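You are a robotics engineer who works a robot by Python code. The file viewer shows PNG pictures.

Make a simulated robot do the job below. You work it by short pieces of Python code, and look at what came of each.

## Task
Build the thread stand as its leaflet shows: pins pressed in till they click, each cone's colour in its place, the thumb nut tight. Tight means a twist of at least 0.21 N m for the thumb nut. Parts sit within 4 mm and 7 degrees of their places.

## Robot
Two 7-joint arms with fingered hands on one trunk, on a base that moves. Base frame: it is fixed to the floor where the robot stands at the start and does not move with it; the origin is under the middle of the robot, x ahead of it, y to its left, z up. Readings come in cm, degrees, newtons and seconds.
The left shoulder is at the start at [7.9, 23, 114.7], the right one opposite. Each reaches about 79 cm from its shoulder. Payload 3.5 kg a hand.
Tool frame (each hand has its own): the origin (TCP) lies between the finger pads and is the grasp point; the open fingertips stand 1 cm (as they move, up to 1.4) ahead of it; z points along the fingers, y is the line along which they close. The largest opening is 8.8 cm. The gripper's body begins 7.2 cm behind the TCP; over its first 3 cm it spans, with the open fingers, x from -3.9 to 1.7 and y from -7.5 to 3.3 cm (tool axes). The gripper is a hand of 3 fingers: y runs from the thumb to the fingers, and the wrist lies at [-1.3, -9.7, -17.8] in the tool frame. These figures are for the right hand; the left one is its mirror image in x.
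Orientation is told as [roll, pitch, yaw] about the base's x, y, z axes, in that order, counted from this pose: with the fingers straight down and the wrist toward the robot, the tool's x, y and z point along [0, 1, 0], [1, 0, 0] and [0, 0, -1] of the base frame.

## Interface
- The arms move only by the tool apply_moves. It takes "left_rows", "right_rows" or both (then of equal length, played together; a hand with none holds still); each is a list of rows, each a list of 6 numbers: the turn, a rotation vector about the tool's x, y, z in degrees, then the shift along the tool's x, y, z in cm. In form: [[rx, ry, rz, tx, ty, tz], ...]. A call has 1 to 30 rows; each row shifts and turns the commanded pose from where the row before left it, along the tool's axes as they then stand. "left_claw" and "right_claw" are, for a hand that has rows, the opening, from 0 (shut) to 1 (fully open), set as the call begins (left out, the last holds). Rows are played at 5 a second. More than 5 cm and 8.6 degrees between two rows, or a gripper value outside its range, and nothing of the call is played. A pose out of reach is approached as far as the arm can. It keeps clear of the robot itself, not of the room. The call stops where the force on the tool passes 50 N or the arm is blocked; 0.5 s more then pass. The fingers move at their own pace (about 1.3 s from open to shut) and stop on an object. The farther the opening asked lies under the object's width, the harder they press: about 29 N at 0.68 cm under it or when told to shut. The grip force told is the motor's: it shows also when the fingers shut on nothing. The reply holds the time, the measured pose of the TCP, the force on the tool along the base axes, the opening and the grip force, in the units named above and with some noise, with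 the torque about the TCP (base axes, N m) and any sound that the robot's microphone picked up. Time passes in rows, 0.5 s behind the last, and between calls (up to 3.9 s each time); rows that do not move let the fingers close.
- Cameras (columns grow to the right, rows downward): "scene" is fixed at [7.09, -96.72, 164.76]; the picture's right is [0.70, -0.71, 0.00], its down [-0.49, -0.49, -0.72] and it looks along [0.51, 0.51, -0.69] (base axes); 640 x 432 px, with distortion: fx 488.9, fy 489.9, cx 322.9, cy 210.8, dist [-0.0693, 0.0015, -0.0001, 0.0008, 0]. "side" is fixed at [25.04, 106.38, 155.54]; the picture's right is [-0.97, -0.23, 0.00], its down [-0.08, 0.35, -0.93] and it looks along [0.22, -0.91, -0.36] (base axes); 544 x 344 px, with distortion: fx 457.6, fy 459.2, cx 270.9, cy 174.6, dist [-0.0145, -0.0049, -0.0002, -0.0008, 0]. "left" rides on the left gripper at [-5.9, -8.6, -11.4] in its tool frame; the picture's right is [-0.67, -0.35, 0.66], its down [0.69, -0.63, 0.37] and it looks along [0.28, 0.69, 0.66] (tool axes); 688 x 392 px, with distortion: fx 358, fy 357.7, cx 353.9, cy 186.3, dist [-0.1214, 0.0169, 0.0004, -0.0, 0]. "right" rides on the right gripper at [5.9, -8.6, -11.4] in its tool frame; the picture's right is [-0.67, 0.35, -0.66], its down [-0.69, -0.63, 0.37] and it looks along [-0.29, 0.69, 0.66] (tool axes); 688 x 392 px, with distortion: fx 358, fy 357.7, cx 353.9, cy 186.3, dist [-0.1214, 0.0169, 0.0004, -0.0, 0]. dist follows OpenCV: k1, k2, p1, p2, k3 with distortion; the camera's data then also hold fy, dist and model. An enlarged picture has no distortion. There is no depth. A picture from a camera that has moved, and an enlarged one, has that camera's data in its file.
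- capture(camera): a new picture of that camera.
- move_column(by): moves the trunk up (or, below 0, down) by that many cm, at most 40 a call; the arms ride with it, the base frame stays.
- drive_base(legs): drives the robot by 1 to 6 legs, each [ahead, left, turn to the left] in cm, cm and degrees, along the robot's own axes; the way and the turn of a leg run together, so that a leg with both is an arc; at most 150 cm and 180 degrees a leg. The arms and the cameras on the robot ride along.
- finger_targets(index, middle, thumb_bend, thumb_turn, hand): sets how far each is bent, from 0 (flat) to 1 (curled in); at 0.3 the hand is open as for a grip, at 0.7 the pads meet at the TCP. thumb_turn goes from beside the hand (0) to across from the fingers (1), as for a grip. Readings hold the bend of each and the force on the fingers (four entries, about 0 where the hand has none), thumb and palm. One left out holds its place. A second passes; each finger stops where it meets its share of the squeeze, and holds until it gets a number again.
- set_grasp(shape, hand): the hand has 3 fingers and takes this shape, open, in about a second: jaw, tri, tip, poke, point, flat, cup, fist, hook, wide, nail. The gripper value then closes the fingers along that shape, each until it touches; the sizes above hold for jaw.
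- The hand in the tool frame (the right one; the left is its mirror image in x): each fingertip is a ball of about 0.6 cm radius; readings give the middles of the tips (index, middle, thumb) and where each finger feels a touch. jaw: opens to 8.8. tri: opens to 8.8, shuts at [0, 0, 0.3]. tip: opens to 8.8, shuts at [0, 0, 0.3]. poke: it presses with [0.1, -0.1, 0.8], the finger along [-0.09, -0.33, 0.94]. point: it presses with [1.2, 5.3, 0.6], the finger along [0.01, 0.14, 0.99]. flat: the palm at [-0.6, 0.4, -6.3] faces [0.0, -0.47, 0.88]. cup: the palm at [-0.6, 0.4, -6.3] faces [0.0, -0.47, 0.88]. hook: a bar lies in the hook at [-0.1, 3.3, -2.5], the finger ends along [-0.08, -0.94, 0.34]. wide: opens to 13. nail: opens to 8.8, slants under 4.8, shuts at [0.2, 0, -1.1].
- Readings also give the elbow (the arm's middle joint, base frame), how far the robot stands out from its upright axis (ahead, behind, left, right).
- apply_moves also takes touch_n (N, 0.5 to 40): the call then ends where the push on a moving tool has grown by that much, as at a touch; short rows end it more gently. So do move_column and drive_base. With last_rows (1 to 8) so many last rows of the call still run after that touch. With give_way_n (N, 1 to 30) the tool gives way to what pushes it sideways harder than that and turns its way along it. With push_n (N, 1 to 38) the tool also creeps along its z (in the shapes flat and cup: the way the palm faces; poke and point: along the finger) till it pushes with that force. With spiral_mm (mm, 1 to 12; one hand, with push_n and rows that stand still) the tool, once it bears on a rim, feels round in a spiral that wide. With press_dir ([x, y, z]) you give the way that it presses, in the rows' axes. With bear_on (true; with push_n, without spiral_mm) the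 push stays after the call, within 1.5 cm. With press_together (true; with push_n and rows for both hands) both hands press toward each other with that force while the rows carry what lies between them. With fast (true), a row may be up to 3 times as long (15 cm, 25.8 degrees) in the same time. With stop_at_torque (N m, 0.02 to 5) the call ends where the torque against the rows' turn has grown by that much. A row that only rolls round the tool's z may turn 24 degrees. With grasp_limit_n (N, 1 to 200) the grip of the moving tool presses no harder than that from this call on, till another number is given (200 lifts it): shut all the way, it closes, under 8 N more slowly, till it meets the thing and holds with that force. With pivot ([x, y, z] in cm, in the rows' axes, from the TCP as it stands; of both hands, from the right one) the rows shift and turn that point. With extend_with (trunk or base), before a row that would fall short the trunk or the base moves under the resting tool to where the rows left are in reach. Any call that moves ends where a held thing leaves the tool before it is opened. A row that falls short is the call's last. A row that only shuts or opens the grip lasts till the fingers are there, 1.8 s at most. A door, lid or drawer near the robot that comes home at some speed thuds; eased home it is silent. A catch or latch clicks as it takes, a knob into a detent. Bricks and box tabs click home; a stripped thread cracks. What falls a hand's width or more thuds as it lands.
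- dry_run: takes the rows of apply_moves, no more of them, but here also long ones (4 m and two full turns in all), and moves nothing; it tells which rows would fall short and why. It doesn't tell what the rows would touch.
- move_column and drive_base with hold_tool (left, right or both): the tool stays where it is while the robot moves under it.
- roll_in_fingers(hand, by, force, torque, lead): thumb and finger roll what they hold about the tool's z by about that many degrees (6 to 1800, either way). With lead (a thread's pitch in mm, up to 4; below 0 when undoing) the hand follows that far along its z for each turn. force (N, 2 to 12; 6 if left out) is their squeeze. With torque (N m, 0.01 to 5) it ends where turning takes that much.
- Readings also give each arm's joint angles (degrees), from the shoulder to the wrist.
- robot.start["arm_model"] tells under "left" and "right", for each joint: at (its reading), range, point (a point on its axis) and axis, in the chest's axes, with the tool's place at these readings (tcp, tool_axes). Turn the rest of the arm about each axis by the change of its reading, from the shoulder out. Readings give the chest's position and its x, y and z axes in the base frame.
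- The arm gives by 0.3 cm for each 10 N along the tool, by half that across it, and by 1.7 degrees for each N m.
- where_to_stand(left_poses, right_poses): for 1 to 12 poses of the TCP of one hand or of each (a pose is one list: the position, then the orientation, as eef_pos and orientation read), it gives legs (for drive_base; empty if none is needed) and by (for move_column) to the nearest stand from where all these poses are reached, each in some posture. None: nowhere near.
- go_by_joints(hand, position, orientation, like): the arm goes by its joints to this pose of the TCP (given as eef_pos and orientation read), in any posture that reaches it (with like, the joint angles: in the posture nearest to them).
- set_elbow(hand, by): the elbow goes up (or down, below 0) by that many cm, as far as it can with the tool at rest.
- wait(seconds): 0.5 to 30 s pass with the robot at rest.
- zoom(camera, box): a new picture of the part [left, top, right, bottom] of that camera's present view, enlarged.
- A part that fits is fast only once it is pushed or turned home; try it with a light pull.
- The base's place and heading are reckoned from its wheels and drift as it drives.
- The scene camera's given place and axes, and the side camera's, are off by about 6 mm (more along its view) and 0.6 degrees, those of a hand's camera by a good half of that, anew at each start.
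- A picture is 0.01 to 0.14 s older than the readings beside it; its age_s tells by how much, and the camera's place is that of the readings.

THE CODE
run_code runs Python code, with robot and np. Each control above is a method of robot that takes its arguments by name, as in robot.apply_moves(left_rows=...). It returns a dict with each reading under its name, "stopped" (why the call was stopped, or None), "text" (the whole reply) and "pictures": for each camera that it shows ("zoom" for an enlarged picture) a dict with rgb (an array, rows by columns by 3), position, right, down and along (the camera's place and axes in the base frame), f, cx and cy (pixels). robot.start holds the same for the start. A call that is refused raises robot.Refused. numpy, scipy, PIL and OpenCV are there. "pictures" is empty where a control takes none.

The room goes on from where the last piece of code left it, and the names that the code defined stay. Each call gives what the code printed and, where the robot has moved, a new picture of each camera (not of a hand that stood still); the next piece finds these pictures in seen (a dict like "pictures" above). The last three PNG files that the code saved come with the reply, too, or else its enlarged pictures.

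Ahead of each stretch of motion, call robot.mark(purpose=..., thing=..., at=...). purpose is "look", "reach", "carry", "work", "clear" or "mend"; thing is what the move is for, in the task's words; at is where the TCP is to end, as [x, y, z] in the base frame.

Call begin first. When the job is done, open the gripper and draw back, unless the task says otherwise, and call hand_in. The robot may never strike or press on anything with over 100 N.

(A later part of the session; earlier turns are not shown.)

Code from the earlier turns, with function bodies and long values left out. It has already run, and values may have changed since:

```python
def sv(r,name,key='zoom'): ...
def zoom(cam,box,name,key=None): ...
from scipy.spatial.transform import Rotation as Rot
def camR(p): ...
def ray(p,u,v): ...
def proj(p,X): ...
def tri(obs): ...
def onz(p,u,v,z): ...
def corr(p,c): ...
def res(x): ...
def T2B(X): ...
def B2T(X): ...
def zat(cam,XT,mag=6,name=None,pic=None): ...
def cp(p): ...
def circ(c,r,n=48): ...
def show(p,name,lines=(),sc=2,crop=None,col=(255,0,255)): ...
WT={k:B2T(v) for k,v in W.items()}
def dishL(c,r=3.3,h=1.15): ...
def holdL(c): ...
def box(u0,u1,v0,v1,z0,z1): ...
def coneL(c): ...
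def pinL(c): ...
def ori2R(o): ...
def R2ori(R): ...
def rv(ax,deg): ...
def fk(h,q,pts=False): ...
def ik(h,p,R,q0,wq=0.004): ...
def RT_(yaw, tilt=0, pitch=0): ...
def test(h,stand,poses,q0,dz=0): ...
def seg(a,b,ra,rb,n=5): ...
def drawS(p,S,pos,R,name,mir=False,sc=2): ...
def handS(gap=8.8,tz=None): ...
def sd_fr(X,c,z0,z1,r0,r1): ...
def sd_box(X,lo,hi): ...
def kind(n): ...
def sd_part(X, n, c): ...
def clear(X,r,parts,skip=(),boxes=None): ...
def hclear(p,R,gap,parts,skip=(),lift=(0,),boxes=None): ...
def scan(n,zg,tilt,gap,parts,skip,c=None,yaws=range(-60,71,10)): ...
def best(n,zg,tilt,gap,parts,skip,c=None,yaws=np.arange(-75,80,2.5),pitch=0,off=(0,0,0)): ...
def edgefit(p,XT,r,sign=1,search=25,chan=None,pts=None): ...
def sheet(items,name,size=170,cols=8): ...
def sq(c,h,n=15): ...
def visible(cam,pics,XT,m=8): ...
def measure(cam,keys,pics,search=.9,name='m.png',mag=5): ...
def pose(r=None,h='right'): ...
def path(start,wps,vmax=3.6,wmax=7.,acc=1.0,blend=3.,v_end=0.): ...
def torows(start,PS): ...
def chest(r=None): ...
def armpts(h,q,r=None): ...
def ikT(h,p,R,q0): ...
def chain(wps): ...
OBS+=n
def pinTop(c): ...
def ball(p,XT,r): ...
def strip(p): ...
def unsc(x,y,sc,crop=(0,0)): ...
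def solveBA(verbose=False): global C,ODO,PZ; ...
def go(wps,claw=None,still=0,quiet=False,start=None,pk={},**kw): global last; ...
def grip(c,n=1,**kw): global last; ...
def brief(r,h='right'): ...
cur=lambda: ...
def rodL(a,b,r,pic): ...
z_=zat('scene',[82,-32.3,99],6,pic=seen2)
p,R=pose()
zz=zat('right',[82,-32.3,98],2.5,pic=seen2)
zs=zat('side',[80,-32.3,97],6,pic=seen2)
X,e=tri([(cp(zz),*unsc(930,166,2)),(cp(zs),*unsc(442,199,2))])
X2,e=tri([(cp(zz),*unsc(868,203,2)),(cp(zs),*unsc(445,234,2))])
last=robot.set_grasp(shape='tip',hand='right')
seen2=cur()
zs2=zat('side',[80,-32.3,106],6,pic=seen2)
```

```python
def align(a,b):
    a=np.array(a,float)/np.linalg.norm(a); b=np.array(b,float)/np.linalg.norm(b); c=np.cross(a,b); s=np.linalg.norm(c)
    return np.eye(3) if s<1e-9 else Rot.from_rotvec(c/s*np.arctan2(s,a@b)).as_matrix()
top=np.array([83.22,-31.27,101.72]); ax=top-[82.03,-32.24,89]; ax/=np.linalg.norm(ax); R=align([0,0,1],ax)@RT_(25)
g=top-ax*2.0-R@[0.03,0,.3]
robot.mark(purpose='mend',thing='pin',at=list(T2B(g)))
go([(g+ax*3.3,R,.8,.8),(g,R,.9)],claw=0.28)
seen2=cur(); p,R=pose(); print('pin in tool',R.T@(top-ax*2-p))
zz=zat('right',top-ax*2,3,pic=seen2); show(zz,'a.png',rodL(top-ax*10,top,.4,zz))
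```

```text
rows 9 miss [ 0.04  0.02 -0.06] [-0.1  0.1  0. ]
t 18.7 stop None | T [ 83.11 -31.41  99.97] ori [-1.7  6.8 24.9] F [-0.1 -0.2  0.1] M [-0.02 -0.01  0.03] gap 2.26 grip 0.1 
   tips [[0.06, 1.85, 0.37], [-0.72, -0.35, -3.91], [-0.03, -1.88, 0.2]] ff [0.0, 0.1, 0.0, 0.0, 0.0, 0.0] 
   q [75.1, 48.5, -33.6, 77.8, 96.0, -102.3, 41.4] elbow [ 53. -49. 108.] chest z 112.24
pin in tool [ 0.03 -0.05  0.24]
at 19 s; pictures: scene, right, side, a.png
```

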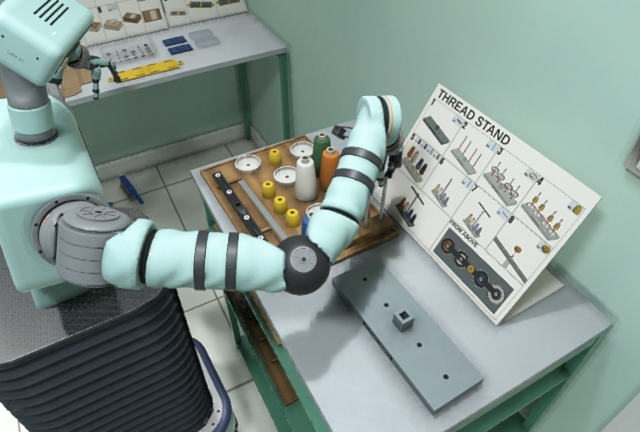

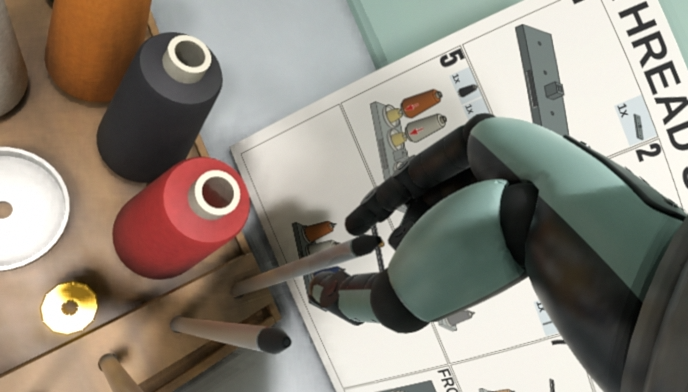

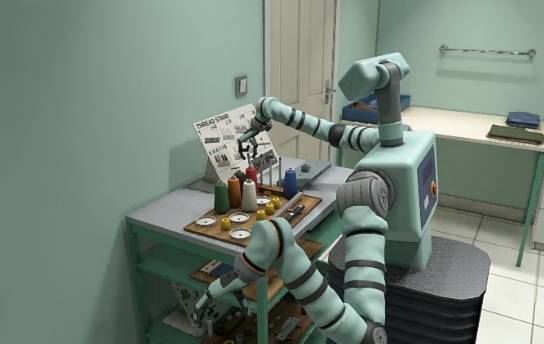

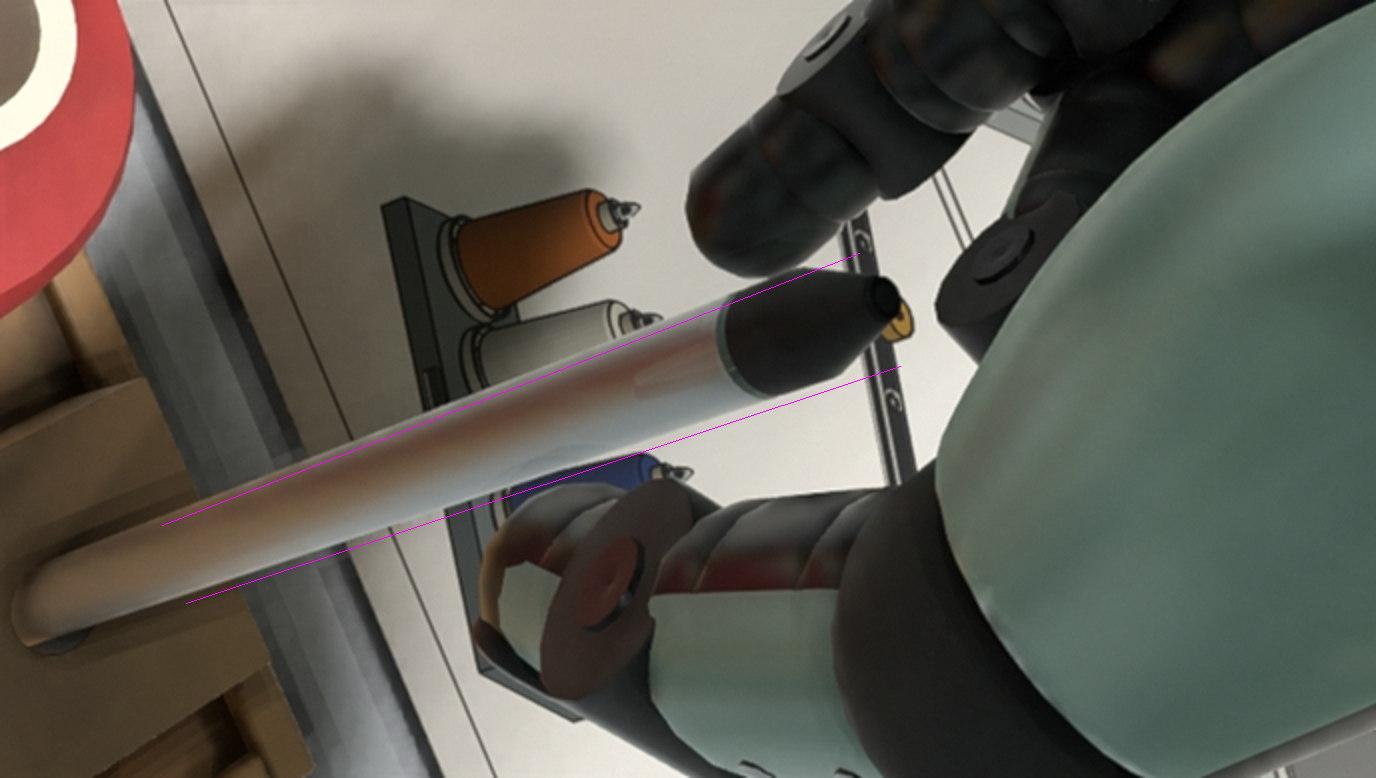

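```python
_b=brief
def brief(r,h='right'):
    _b(r,h); print('   touch',r.get(h+'_touch'),'meanF',None if r.get(h+'_mean force') is None else B2T(r[h+'_mean force']))
grip(0,2,grasp_limit_n=7)
seen2=cur(); zz=zat('right',top-ax*2,3,pic=seen2); show(zz,'a.png',rodL(top-ax*10,top,.4,zz))
```

```text
t 20.3 stop None | T [ 83.11 -31.39  99.96] ori [-1.7  6.8 24.9] F [-0.3  0.7 -0.4] M [ 0.01 -0.01 -0.04] gap 0.45 grip 6.9 
   tips [[0.22, 0.48, 0.3], [-0.68, -0.25, -4.53], [0.0, -1.09, 0.18]] ff [6.2, 0.0, 0.0, 0.0, 6.2, 0.0] 
   q [75.0, 48.5, -33.6, 77.8, 96.0, -102.3, 41.4] elbow [ 53. -49. 108.] chest z 112.23
   touch [[0.1, 0.08, 0.26], None, [0.0, -0.71, 0.17]] meanF [ 0.01 -0.03  0.14]
at 20 s; pictures: scene, right, side, a.png
```

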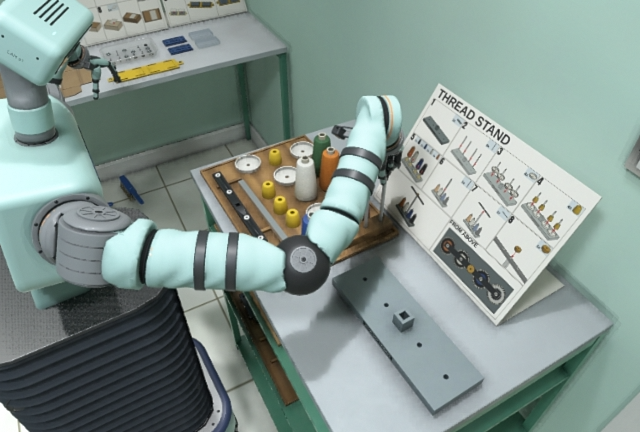

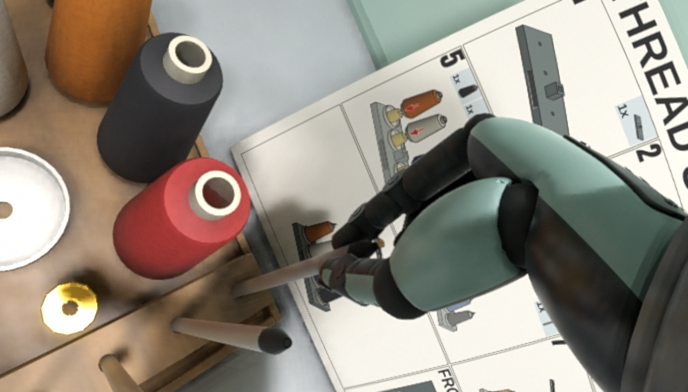

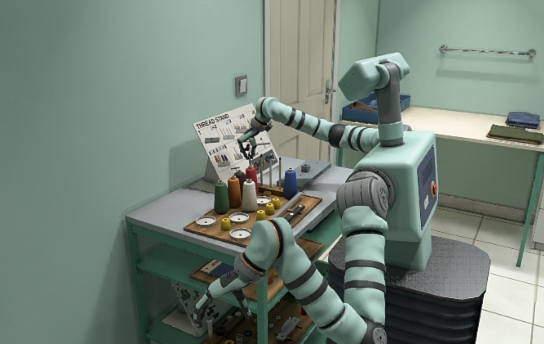

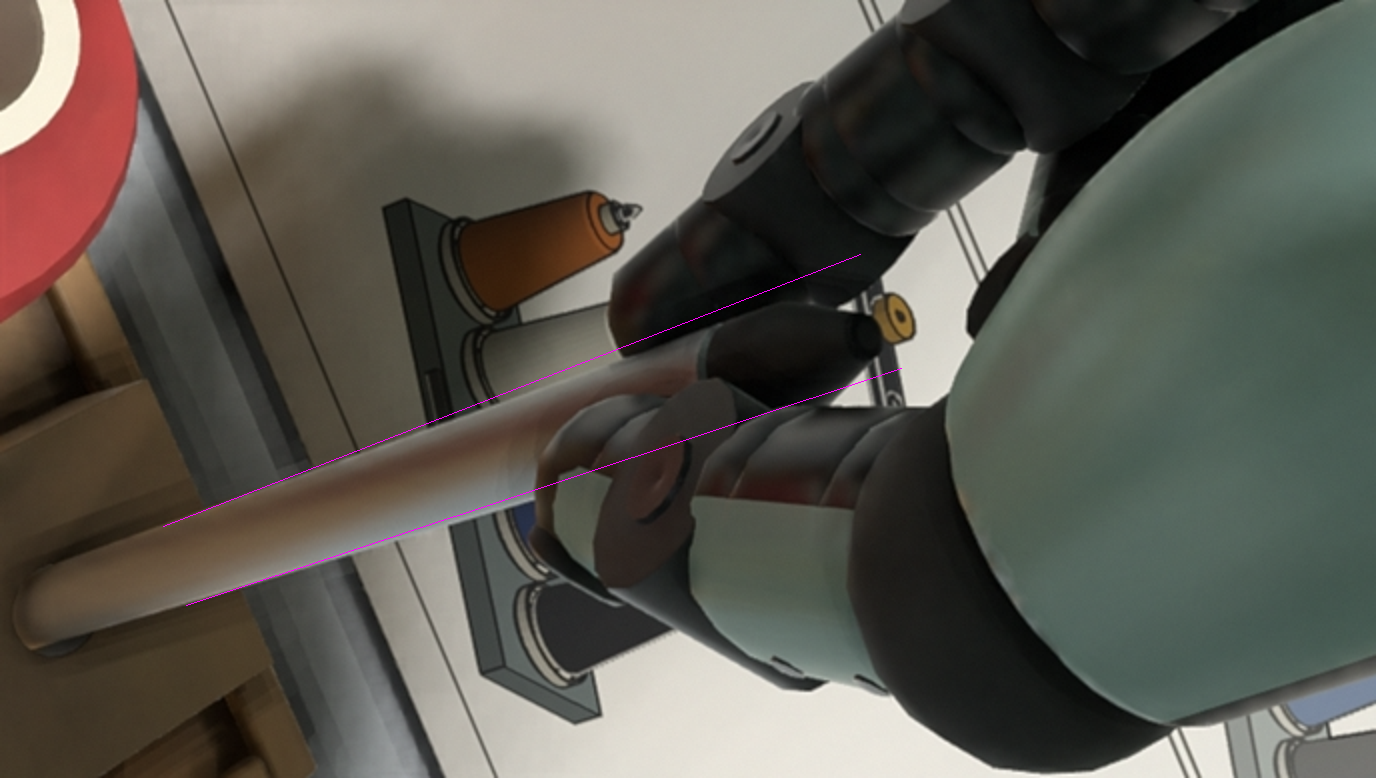

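```python
grip(0,2,grasp_limit_n=16)
seen2=cur(); zz=zat('right',top-ax*2,3,pic=seen2); show(zz,'a.png',rodL(top-ax*10,top,.4,zz),sc=1)
```

```text
t 21.2 stop None | T [ 83.11 -31.39  99.97] ori [-1.7  6.8 24.9] F [ 0.3 -0.8 -0.1] M [-0.   -0.03  0.01] gap 0.29 grip 7.2 
   tips [[0.11, 0.51, 0.3], [-0.67, -0.2, -4.9], [0.07, -1.09, 0.17]] ff [6.2, 0.0, 0.0, 0.0, 5.6, 0.0] 
   q [75.0, 48.5, -33.6, 77.8, 96.0, -102.3, 41.4] elbow [ 53. -49. 108.] chest z 112.24
   touch [[-0.04, 0.08, 0.28], None, [-0.04, -0.71, 0.26]] meanF [ 0.16  0.25 -0.06]
at 21 s; pictures: scene, side, a.png
```

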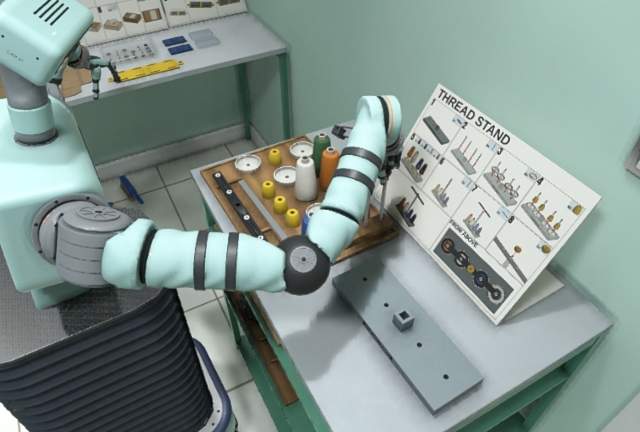

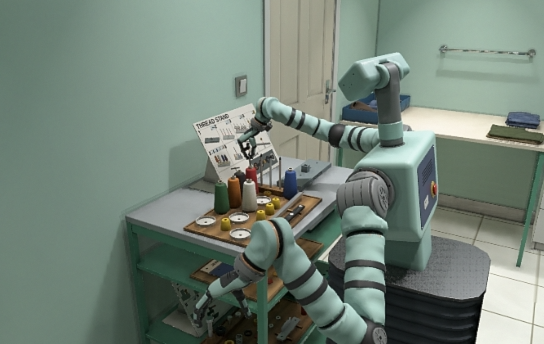

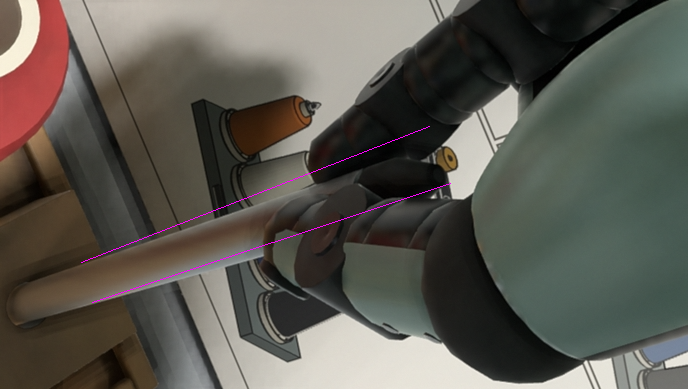

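```python
last=robot.wait(seconds=1.0); brief(last); print(last['right_bend'])
```

```text
t 22.2 stop None | T [ 83.12 -31.38  99.96] ori [-1.7  6.8 24.9] F [ 0.4 -0.8 -0.2] M [ 0.   -0.01  0.01] gap 0.32 grip 6.6 
   tips [[0.11, 0.51, 0.3], [-0.67, -0.2, -4.9], [0.07, -1.09, 0.17]] ff [6.3, 0.0, 0.0, 0.0, 6.0, 0.0] 
   q [75.0, 48.5, -33.6, 77.8, 96.0, -102.3, 41.4] elbow [ 53. -49. 108.] chest z 112.23
   touch [[0.03, 0.08, 0.39], None, [0.0, -0.56, 0.15]] meanF [0.21 0.1  0.29]
[0.7, 1.0, 0.66, 1.0]
at 22 s; pictures: scene, side
```

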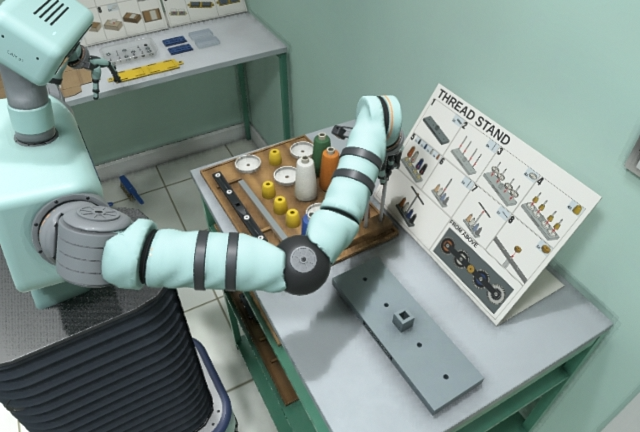

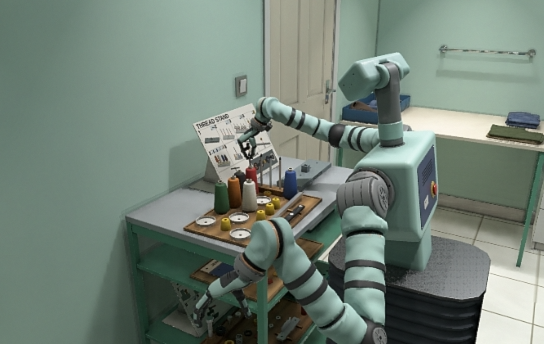

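```python
p,R=pose(); gp=np.array([.03,-.31,.22]); a_t=np.array([0,.026,1.]); a_t/=np.linalg.norm(a_t); bot_t=gp+a_t*12.9
def upright(yaw,a_t,tilt=0):
    R=RT_(yaw,tilt); return align(R@a_t,[0,0,-1])@R
up=-R@a_t; Rb=upright(0,a_t); hole=WT['b3']
robot.mark(purpose='carry',thing='pin',at=list(T2B(hole+[0,0,-1.4]-Rb@bot_t)))
go([(p+up*3.2,R,1.2,.8),(p+up*5.2+[-1.5,-3.5,0],upright(22,a_t),2.2,2),(hole+[3,6,5]-Rb@bot_t,upright(3,a_t),3,4),(hole+[0,0,1.5]-Rb@bot_t,Rb,1.8)],pk=dict(acc=.7))
seen2=cur(); p,R=pose(); A=p+R@gp; B=p+R@bot_t; print('bottom',B)
def views(c,L,mags=(3,6,6)):
    out={}
    for cam,m,nm in zip(['right','scene','side'],mags,['a.png','b.png','c.png']):
        if m:
            z=zat(cam,c,m,pic=seen2); show(z,nm,L(z)); out[cam]=z
    return out
V=views((A+2*B)/3,lambda z:rodL(A,B,.4,z)+[circ(B,.4),circ(hole,.46)],(2.5,5,6))
```

```text
rows 21 miss [3.29 7.45 3.21] [ 0.  -0.1  3.9]
t 25.8 stop stopped in row 17 (right hand): the held thing left the tool; the commanded pose is now the measured one | T [ 73.85 -60.69 106.14] ori [0.  1.4 3.9] F [ 0.9 -0.5  0.1] M [-0.03  0.    0.  ] gap 0.0 grip 7.4 
   tips [[0.24, 0.27, 0.25], [-0.64, -0.37, -3.92], [-0.04, -0.68, 0.38]] ff [0.0, 0.0, 0.0, 0.0, 0.0, 0.0] 
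   q [47.2, 82.7, -7.6, 79.8, 110.1, -96.9, 30.5] elbow [ 39. -62. 112.] chest z 112.32
   >> stopped in row 17 (right hand): the held thing left the tool; the commanded pose is now the measured one
   touch None meanF None
bottom [ 73.55 -60.68  93.03]
at 28 s; pictures: scene, right, side, a.png, b.png, c.png
```

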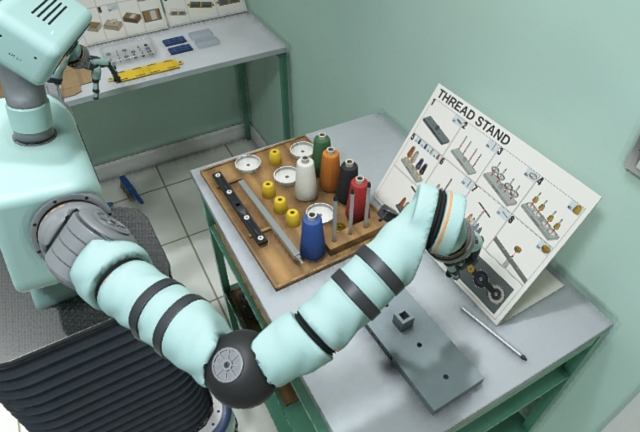

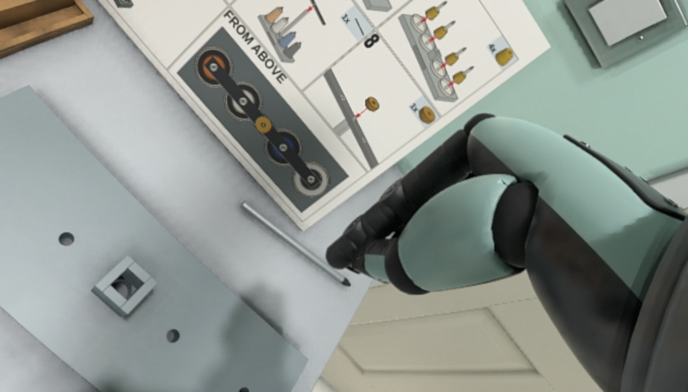

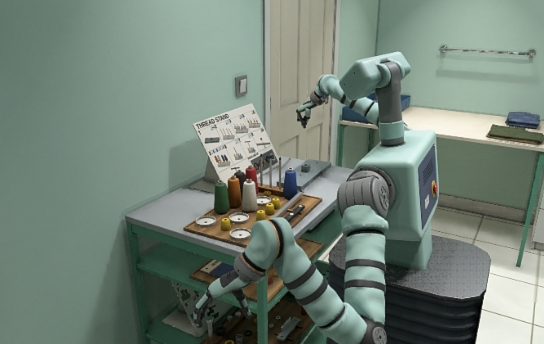

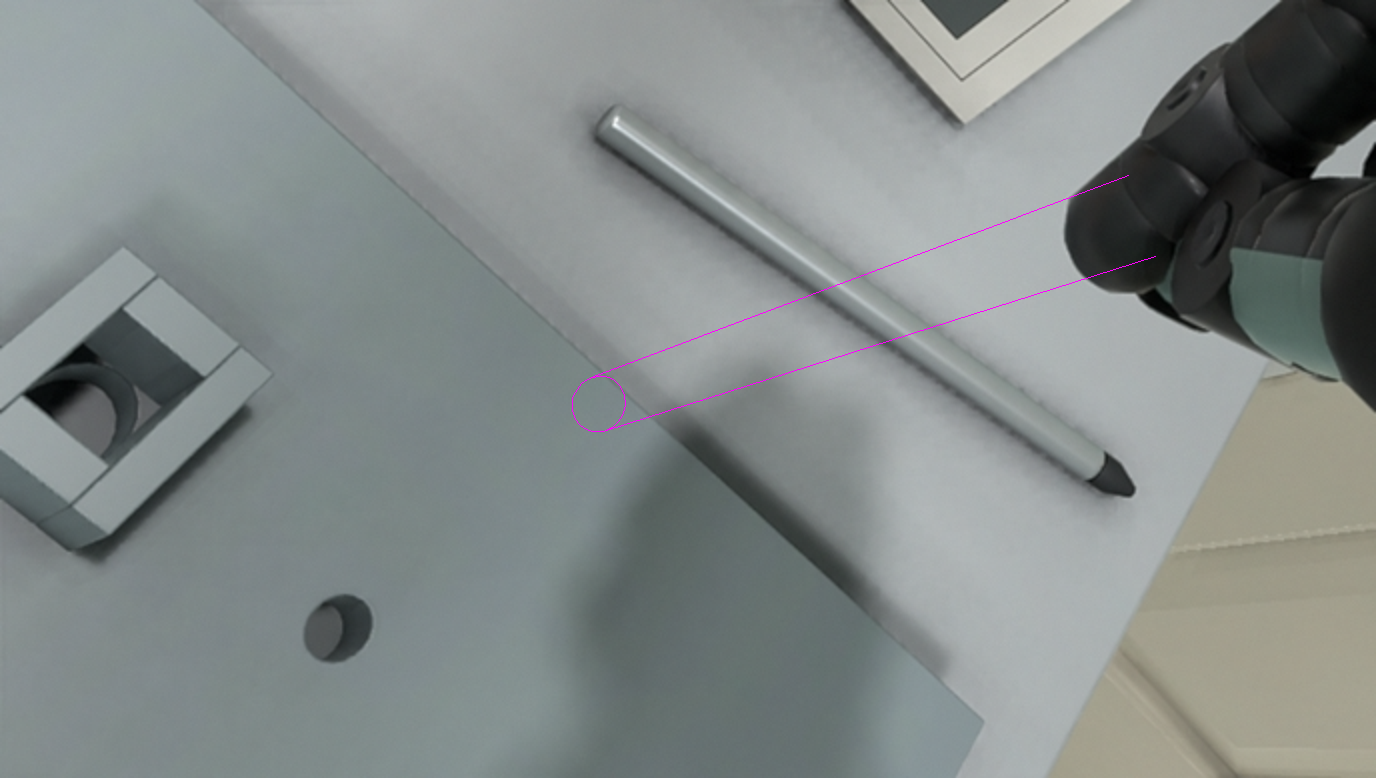

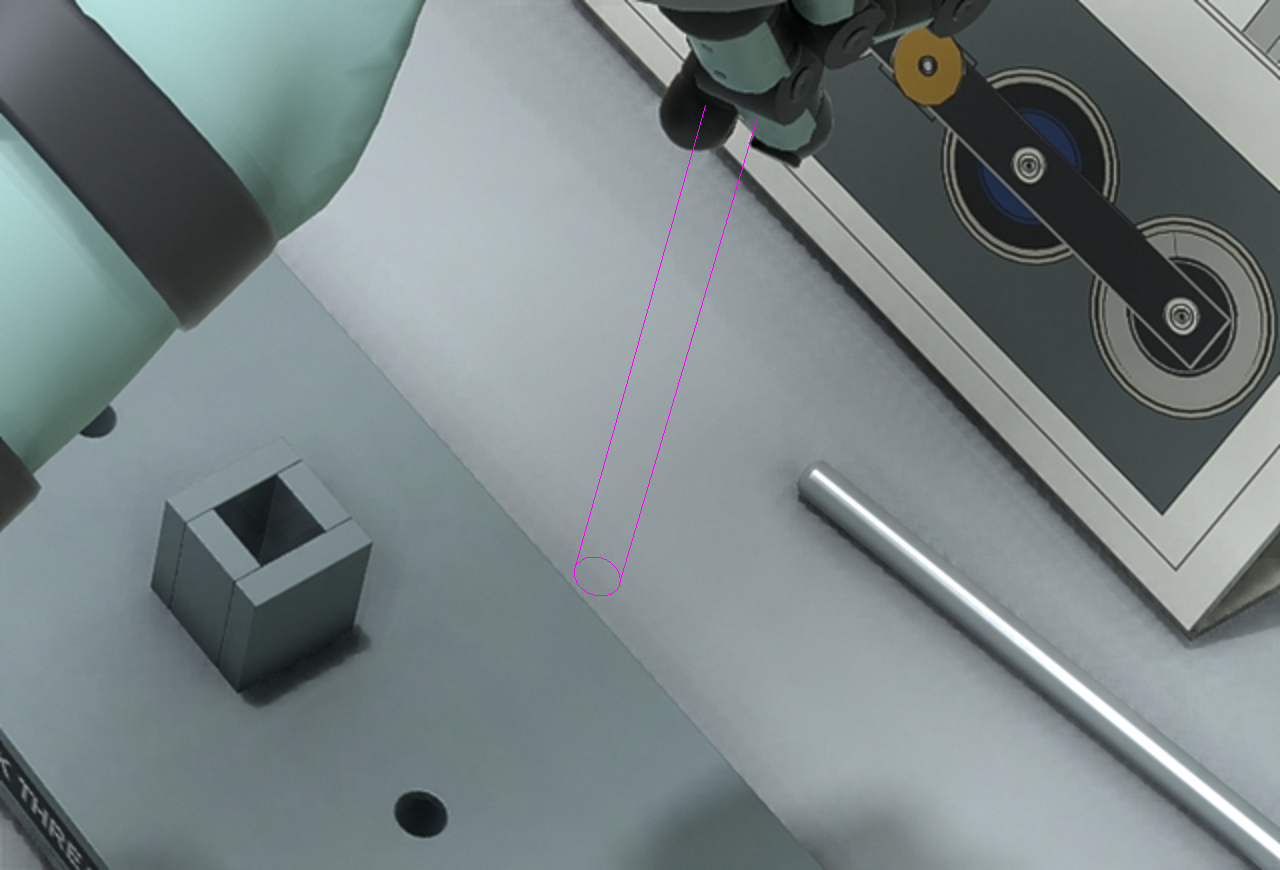

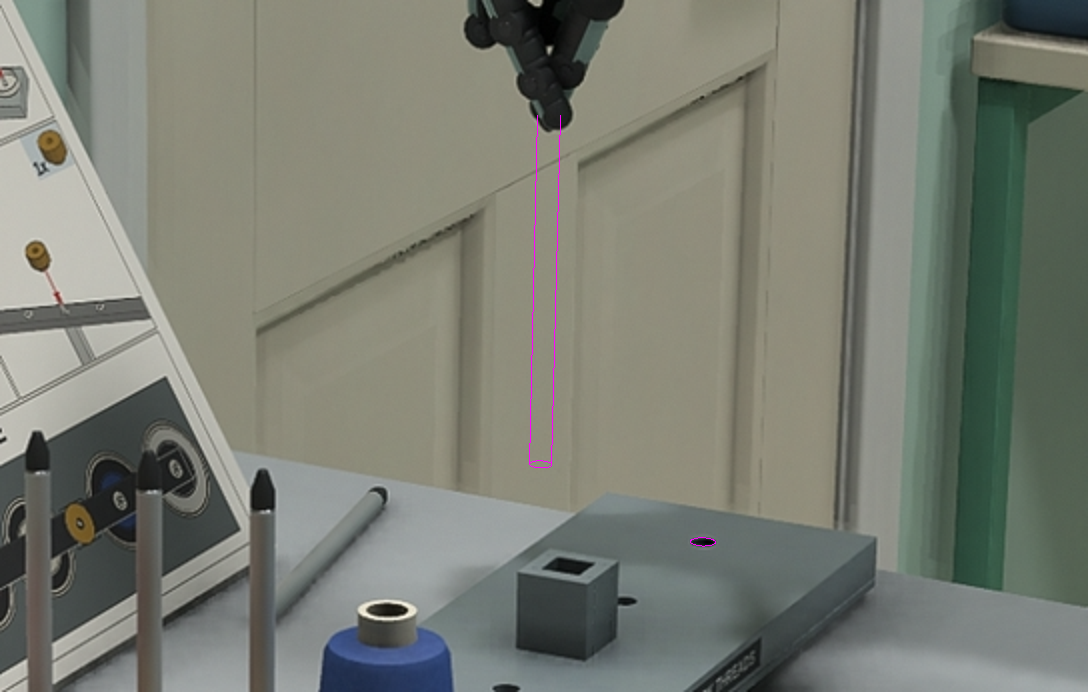

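```python
n=measure('right',['b1','b2','sock'],seen2,name='m.png',search=.5); OBS+=n; solveBA(['b1','b2','b3','sock'])
zr=zat('right',[82,-64,86.7],2.5,pic=seen2); zs=zat('scene',[82,-64,86.7],5,pic=seen2); zd=zat('side',[82,-64,86.7],6,pic=seen2)
show(zr,'a.png'); show(zs,'b.png'); show(zd,'c.png')
```

```text
b1 off cm [-0.17 -0.01]; b2 off cm [-0.1   0.02]; sock off cm [-0.32  0.02]; 
b1 [ 70.23 -50.84  88.37] moved [0.01 0.07 0.05] sd [0.06 0.06 0.09]
b2 [ 70.25 -60.83  88.37] moved [0.01 0.09 0.04] sd [0.07 0.07 0.09]
b3 [ 70.24 -67.96  88.35] moved [-0.01  0.14  0.04] sd [0.08 0.09 0.09]
sock [ 70.12 -55.78  91.35] moved [-0.09  0.14  0.1 ] sd [0.06 0.06 0.09]
rms 0.62 worst [('sock', 'scene', 3, 4.8), ('sock', 'right', 6, 3.7), ('sock', 'right', 1, 3.0), ('white', 'scene', 0, 2.4)]
right cam [-0.26  0.13  0.21 -0.1  -0.15 -0.37] sd [0.06 0.06 0.08 0.13 0.11 0.1 ] last pose [0.03 0.01 0.03 0.   0.01 0.03]
at 32 s; pictures: a.png, b.png, c.png
```

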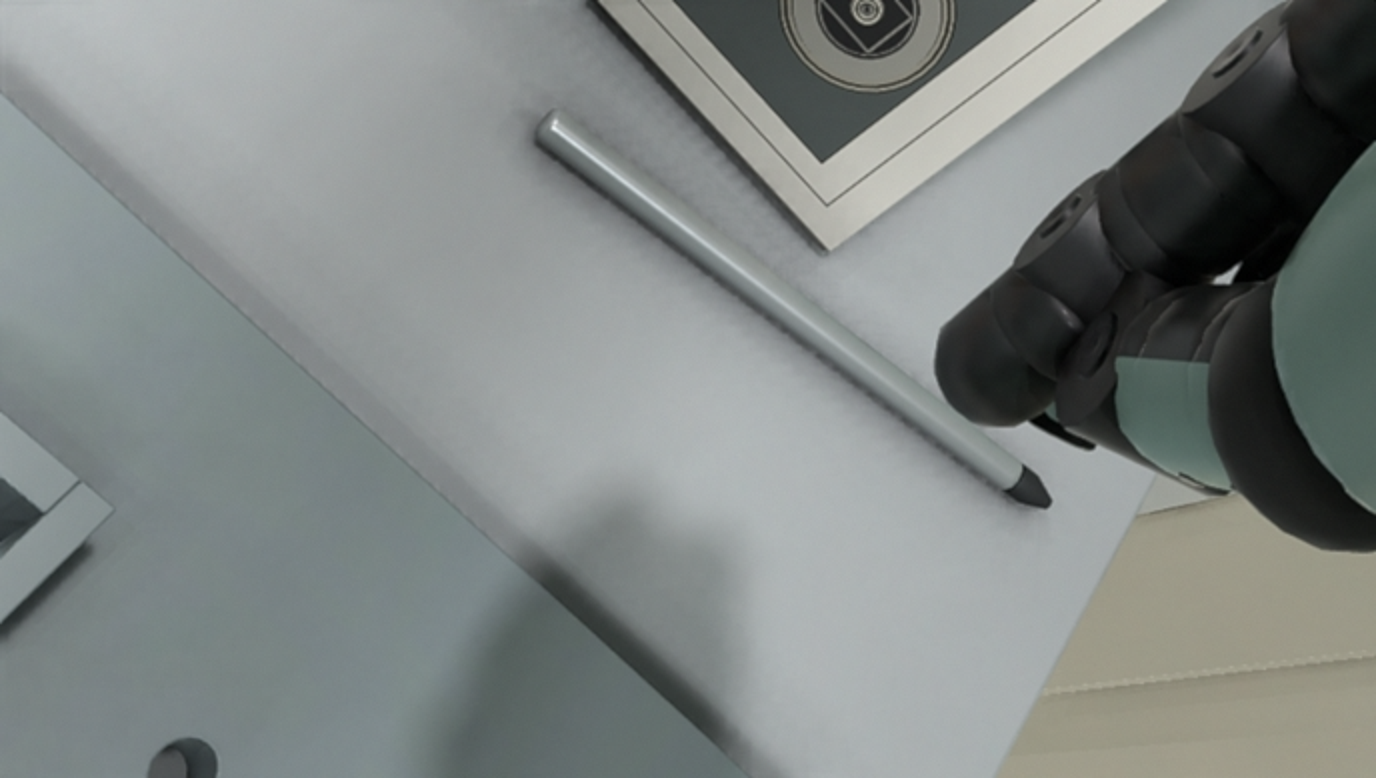

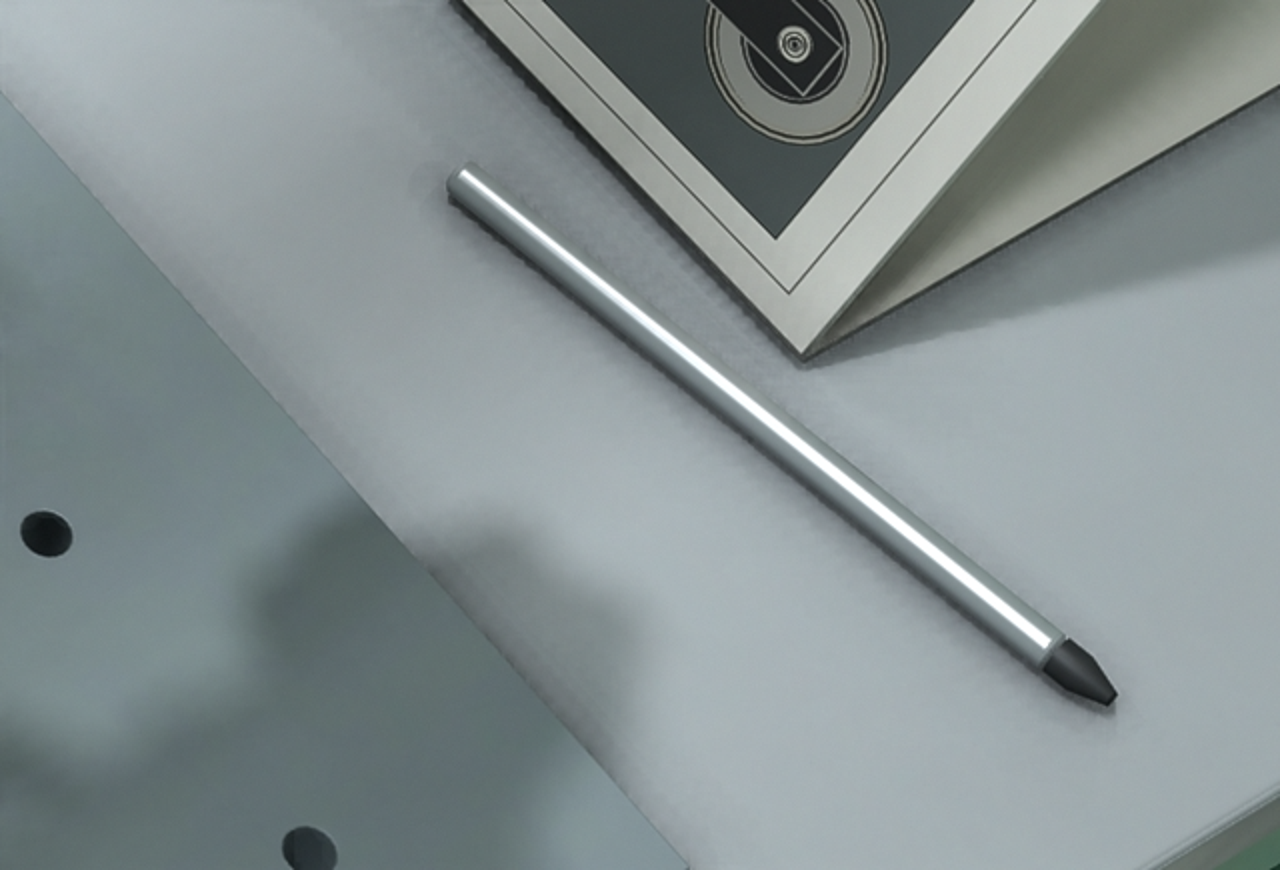

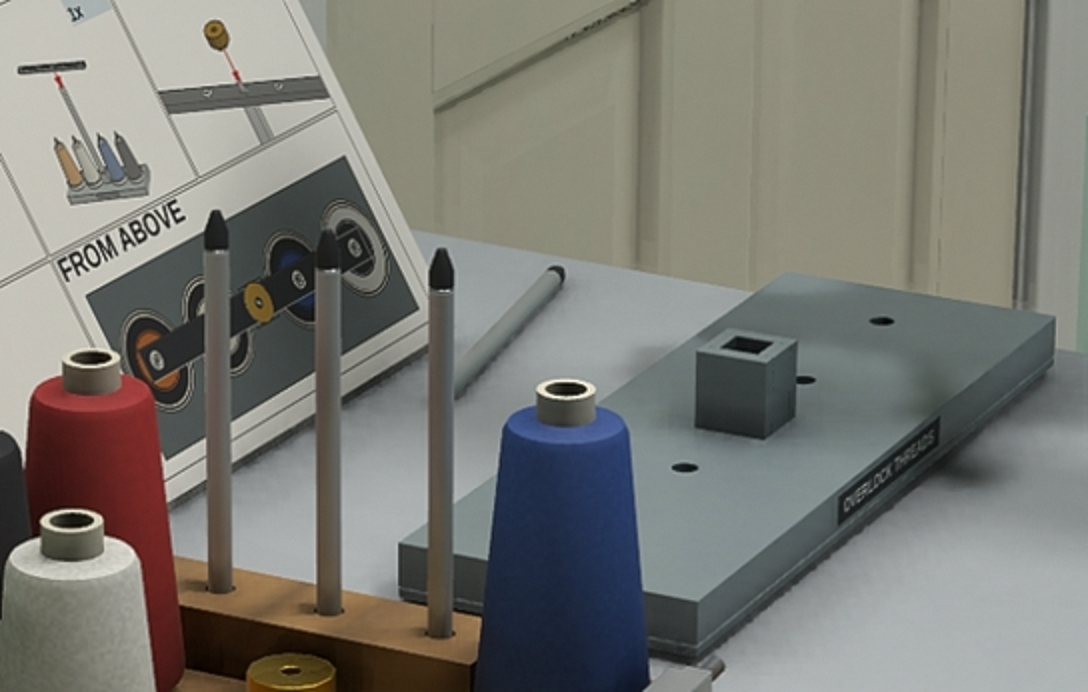

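```python
OBS=[o for o in OBS if not(o['k']=='sock' and o['pid']==6)]; solveBA(['b1','b3'])
tp,e=tri([(cp(zr),*unsc(1049,502,2)),(cp(zs),*unsc(1112,698,2)),(cp(zd),*unsc(562,268,2))]); print(B2T(tp),e)
bt,e=tri([(cp(zr),*unsc(547,129,2)),(cp(zs),*unsc(460,182,2))]); print(B2T(bt),e,np.linalg.norm(tp-bt))
cn,e=tri([(cp(zr),*unsc(829,249,2)),(cp(zs),*unsc(803,356,2))]); print('leaf corner',B2T(cn),e)
last=robot.wait(seconds=3)
n=measure('scene',['b2','b3','sock'],seen2,name='m.png',search=.4)
zs2=zat('scene',[82,-64,86.7],5,pic=seen2); show(zs2,'b.png')
```

```text
b1 [ 70.21 -50.87  88.37] moved [-0.03 -0.03  0.  ] sd [0.06 0.06 0.09]
b3 [ 70.23 -68.04  88.36] moved [-0.01 -0.08  0.01] sd [0.08 0.09 0.09]
rms 0.44 worst [('white', 'scene', 0, 2.4), ('h2', 'left', -2, 2.0), ('pin3', 'side', 0, 1.8), ('pin2', 'right', -1, 1.7)]
right cam [-0.29  0.11  0.14 -0.16 -0.05 -0.44] sd [0.06 0.06 0.08 0.13 0.11 0.1 ] last pose [ 0.01  0.    0.03 -0.01  0.05  0.01]
[ 85.7  -72.64  86.57] [0.05 0.03 0.03]
[ 83.35 -58.05  86.31] [0.01 0.01] 14.778493348282872
leaf corner [ 86.29 -64.49  86.37] [0.02 0.02]
b2 off cm [-0.   -0.01]; b3 off cm [-0.  0.]; sock off cm [-0. -0.];
at 38 s; pictures: scene, side, m.png, b.png
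```

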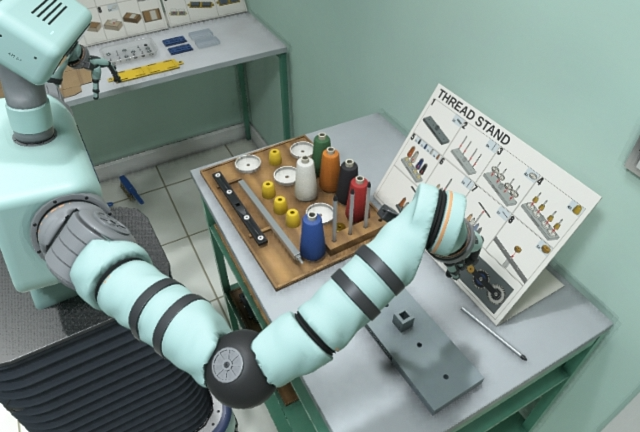

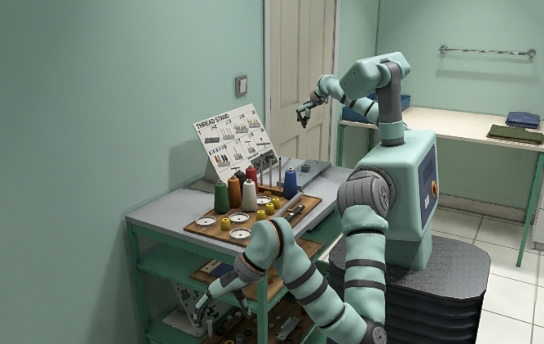

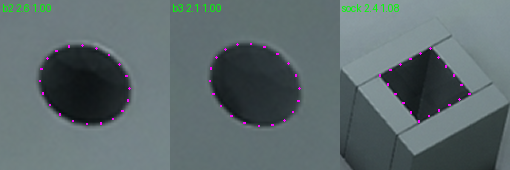

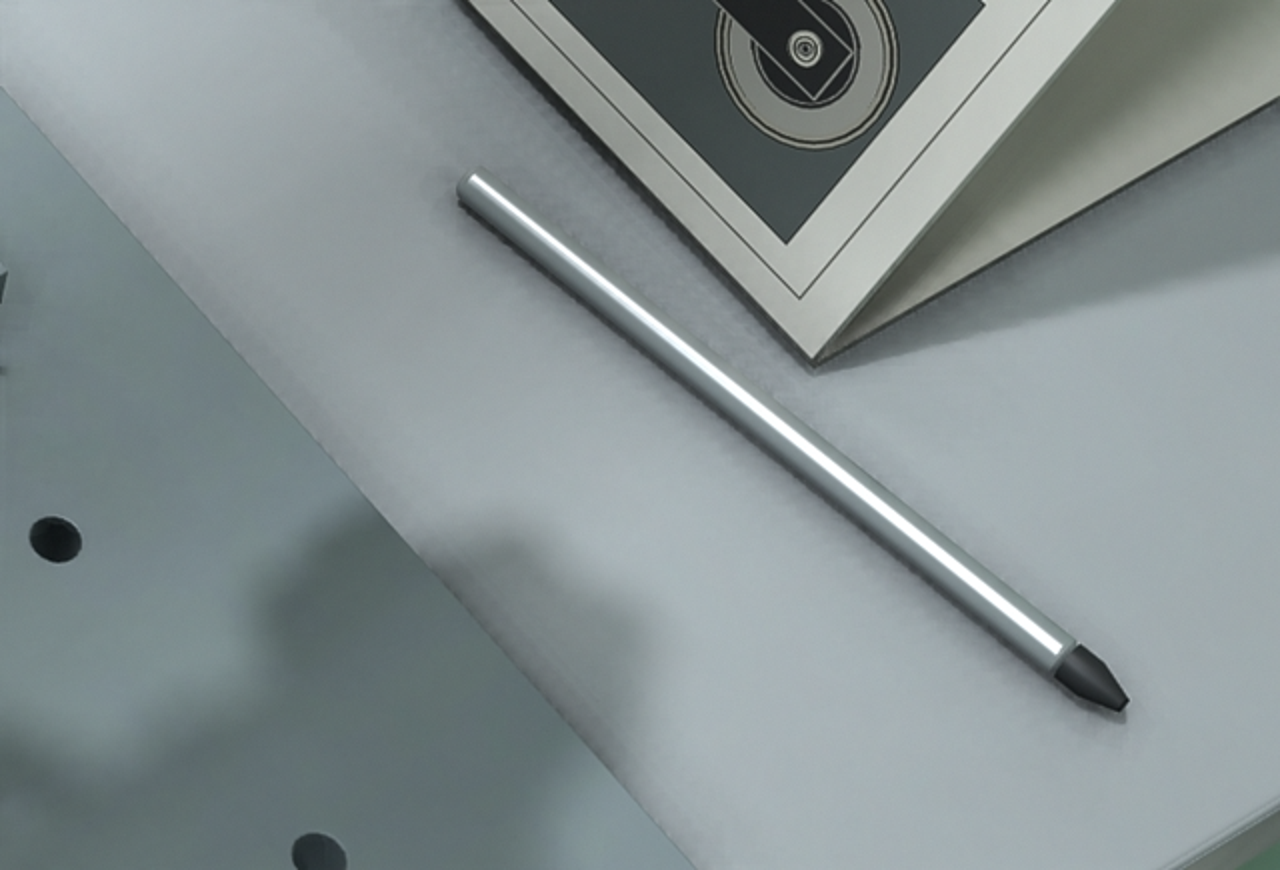

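```python
seen2=cur(); zr=zat('right',[82,-64,86.7],2.5,pic=seen2); show(zr,'a.png')
pa=np.array([83.35,-58.05,86.55]); pb=np.array([85.7,-72.64,86.55]); dirp=(pb-pa)/np.linalg.norm(pb-pa); yawp=np.degrees(np.arctan2(dirp[0],-dirp[1])); print(yawp)
g=pa+dirp*9.3+[0,0,.5]
print(ikT('right',g,RT_(yawp),np.array(last['right_joint angles'])))
chain([(g+[0,0,6],RT_(yawp)),(g,RT_(yawp)),(g+[-4,0,14],RT_(yawp,-20)),([72,-68,102],RT_(20,-90)),([70.2,-68,96],RT_(20,-90))])
print(ikT('right',[70.2,-68,96],RT_(20,-90),np.array([40,70,-30,100,60,-90,40.])))
print(ikT('right',[70.2,-68,96],RT_(0,-90),np.array([40,70,-30,100,60,-90,40.])))
print(ikT('right',[70.2,-68,96],RT_(40,-90),np.array([40,70,-30,100,60,-90,40.])))
```

```text
9.14999988198022
(array([ 71.1 ,  53.9 , -18.81,  10.93,  94.5 , -65.87, -32.4 ]), np.float64(1.3556686661049275), np.float64(8.925824860819901))
right hand would fall short: row 1, 2 (row 1: the arm is stretched; short by 1.5 cm and 0.0 degrees; another posture of the arm reaches the last pose; with extend_with the robot looks for a place from which the rows are in reach)
(array([ 21.82,  91.84, -41.21, 109.69,  -2.31, -76.64,  53.78]), np.float64(0.0007042681804535301), np.float64(34.31244751976526))
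(array([  32.33,   79.04,  -41.42,  104.01,   16.08, -102.43,   48.73]), np.float64(0.0003318410883185429), np.float64(39.99475134160295))
(array([ 16.92, 102.09, -46.94, 106.76, -33.57, -57.58,  76.81]), np.float64(0.0014231566655330747), np.float64(37.23932553068353))
at 41 s; pictures: scene, side, a.png
```

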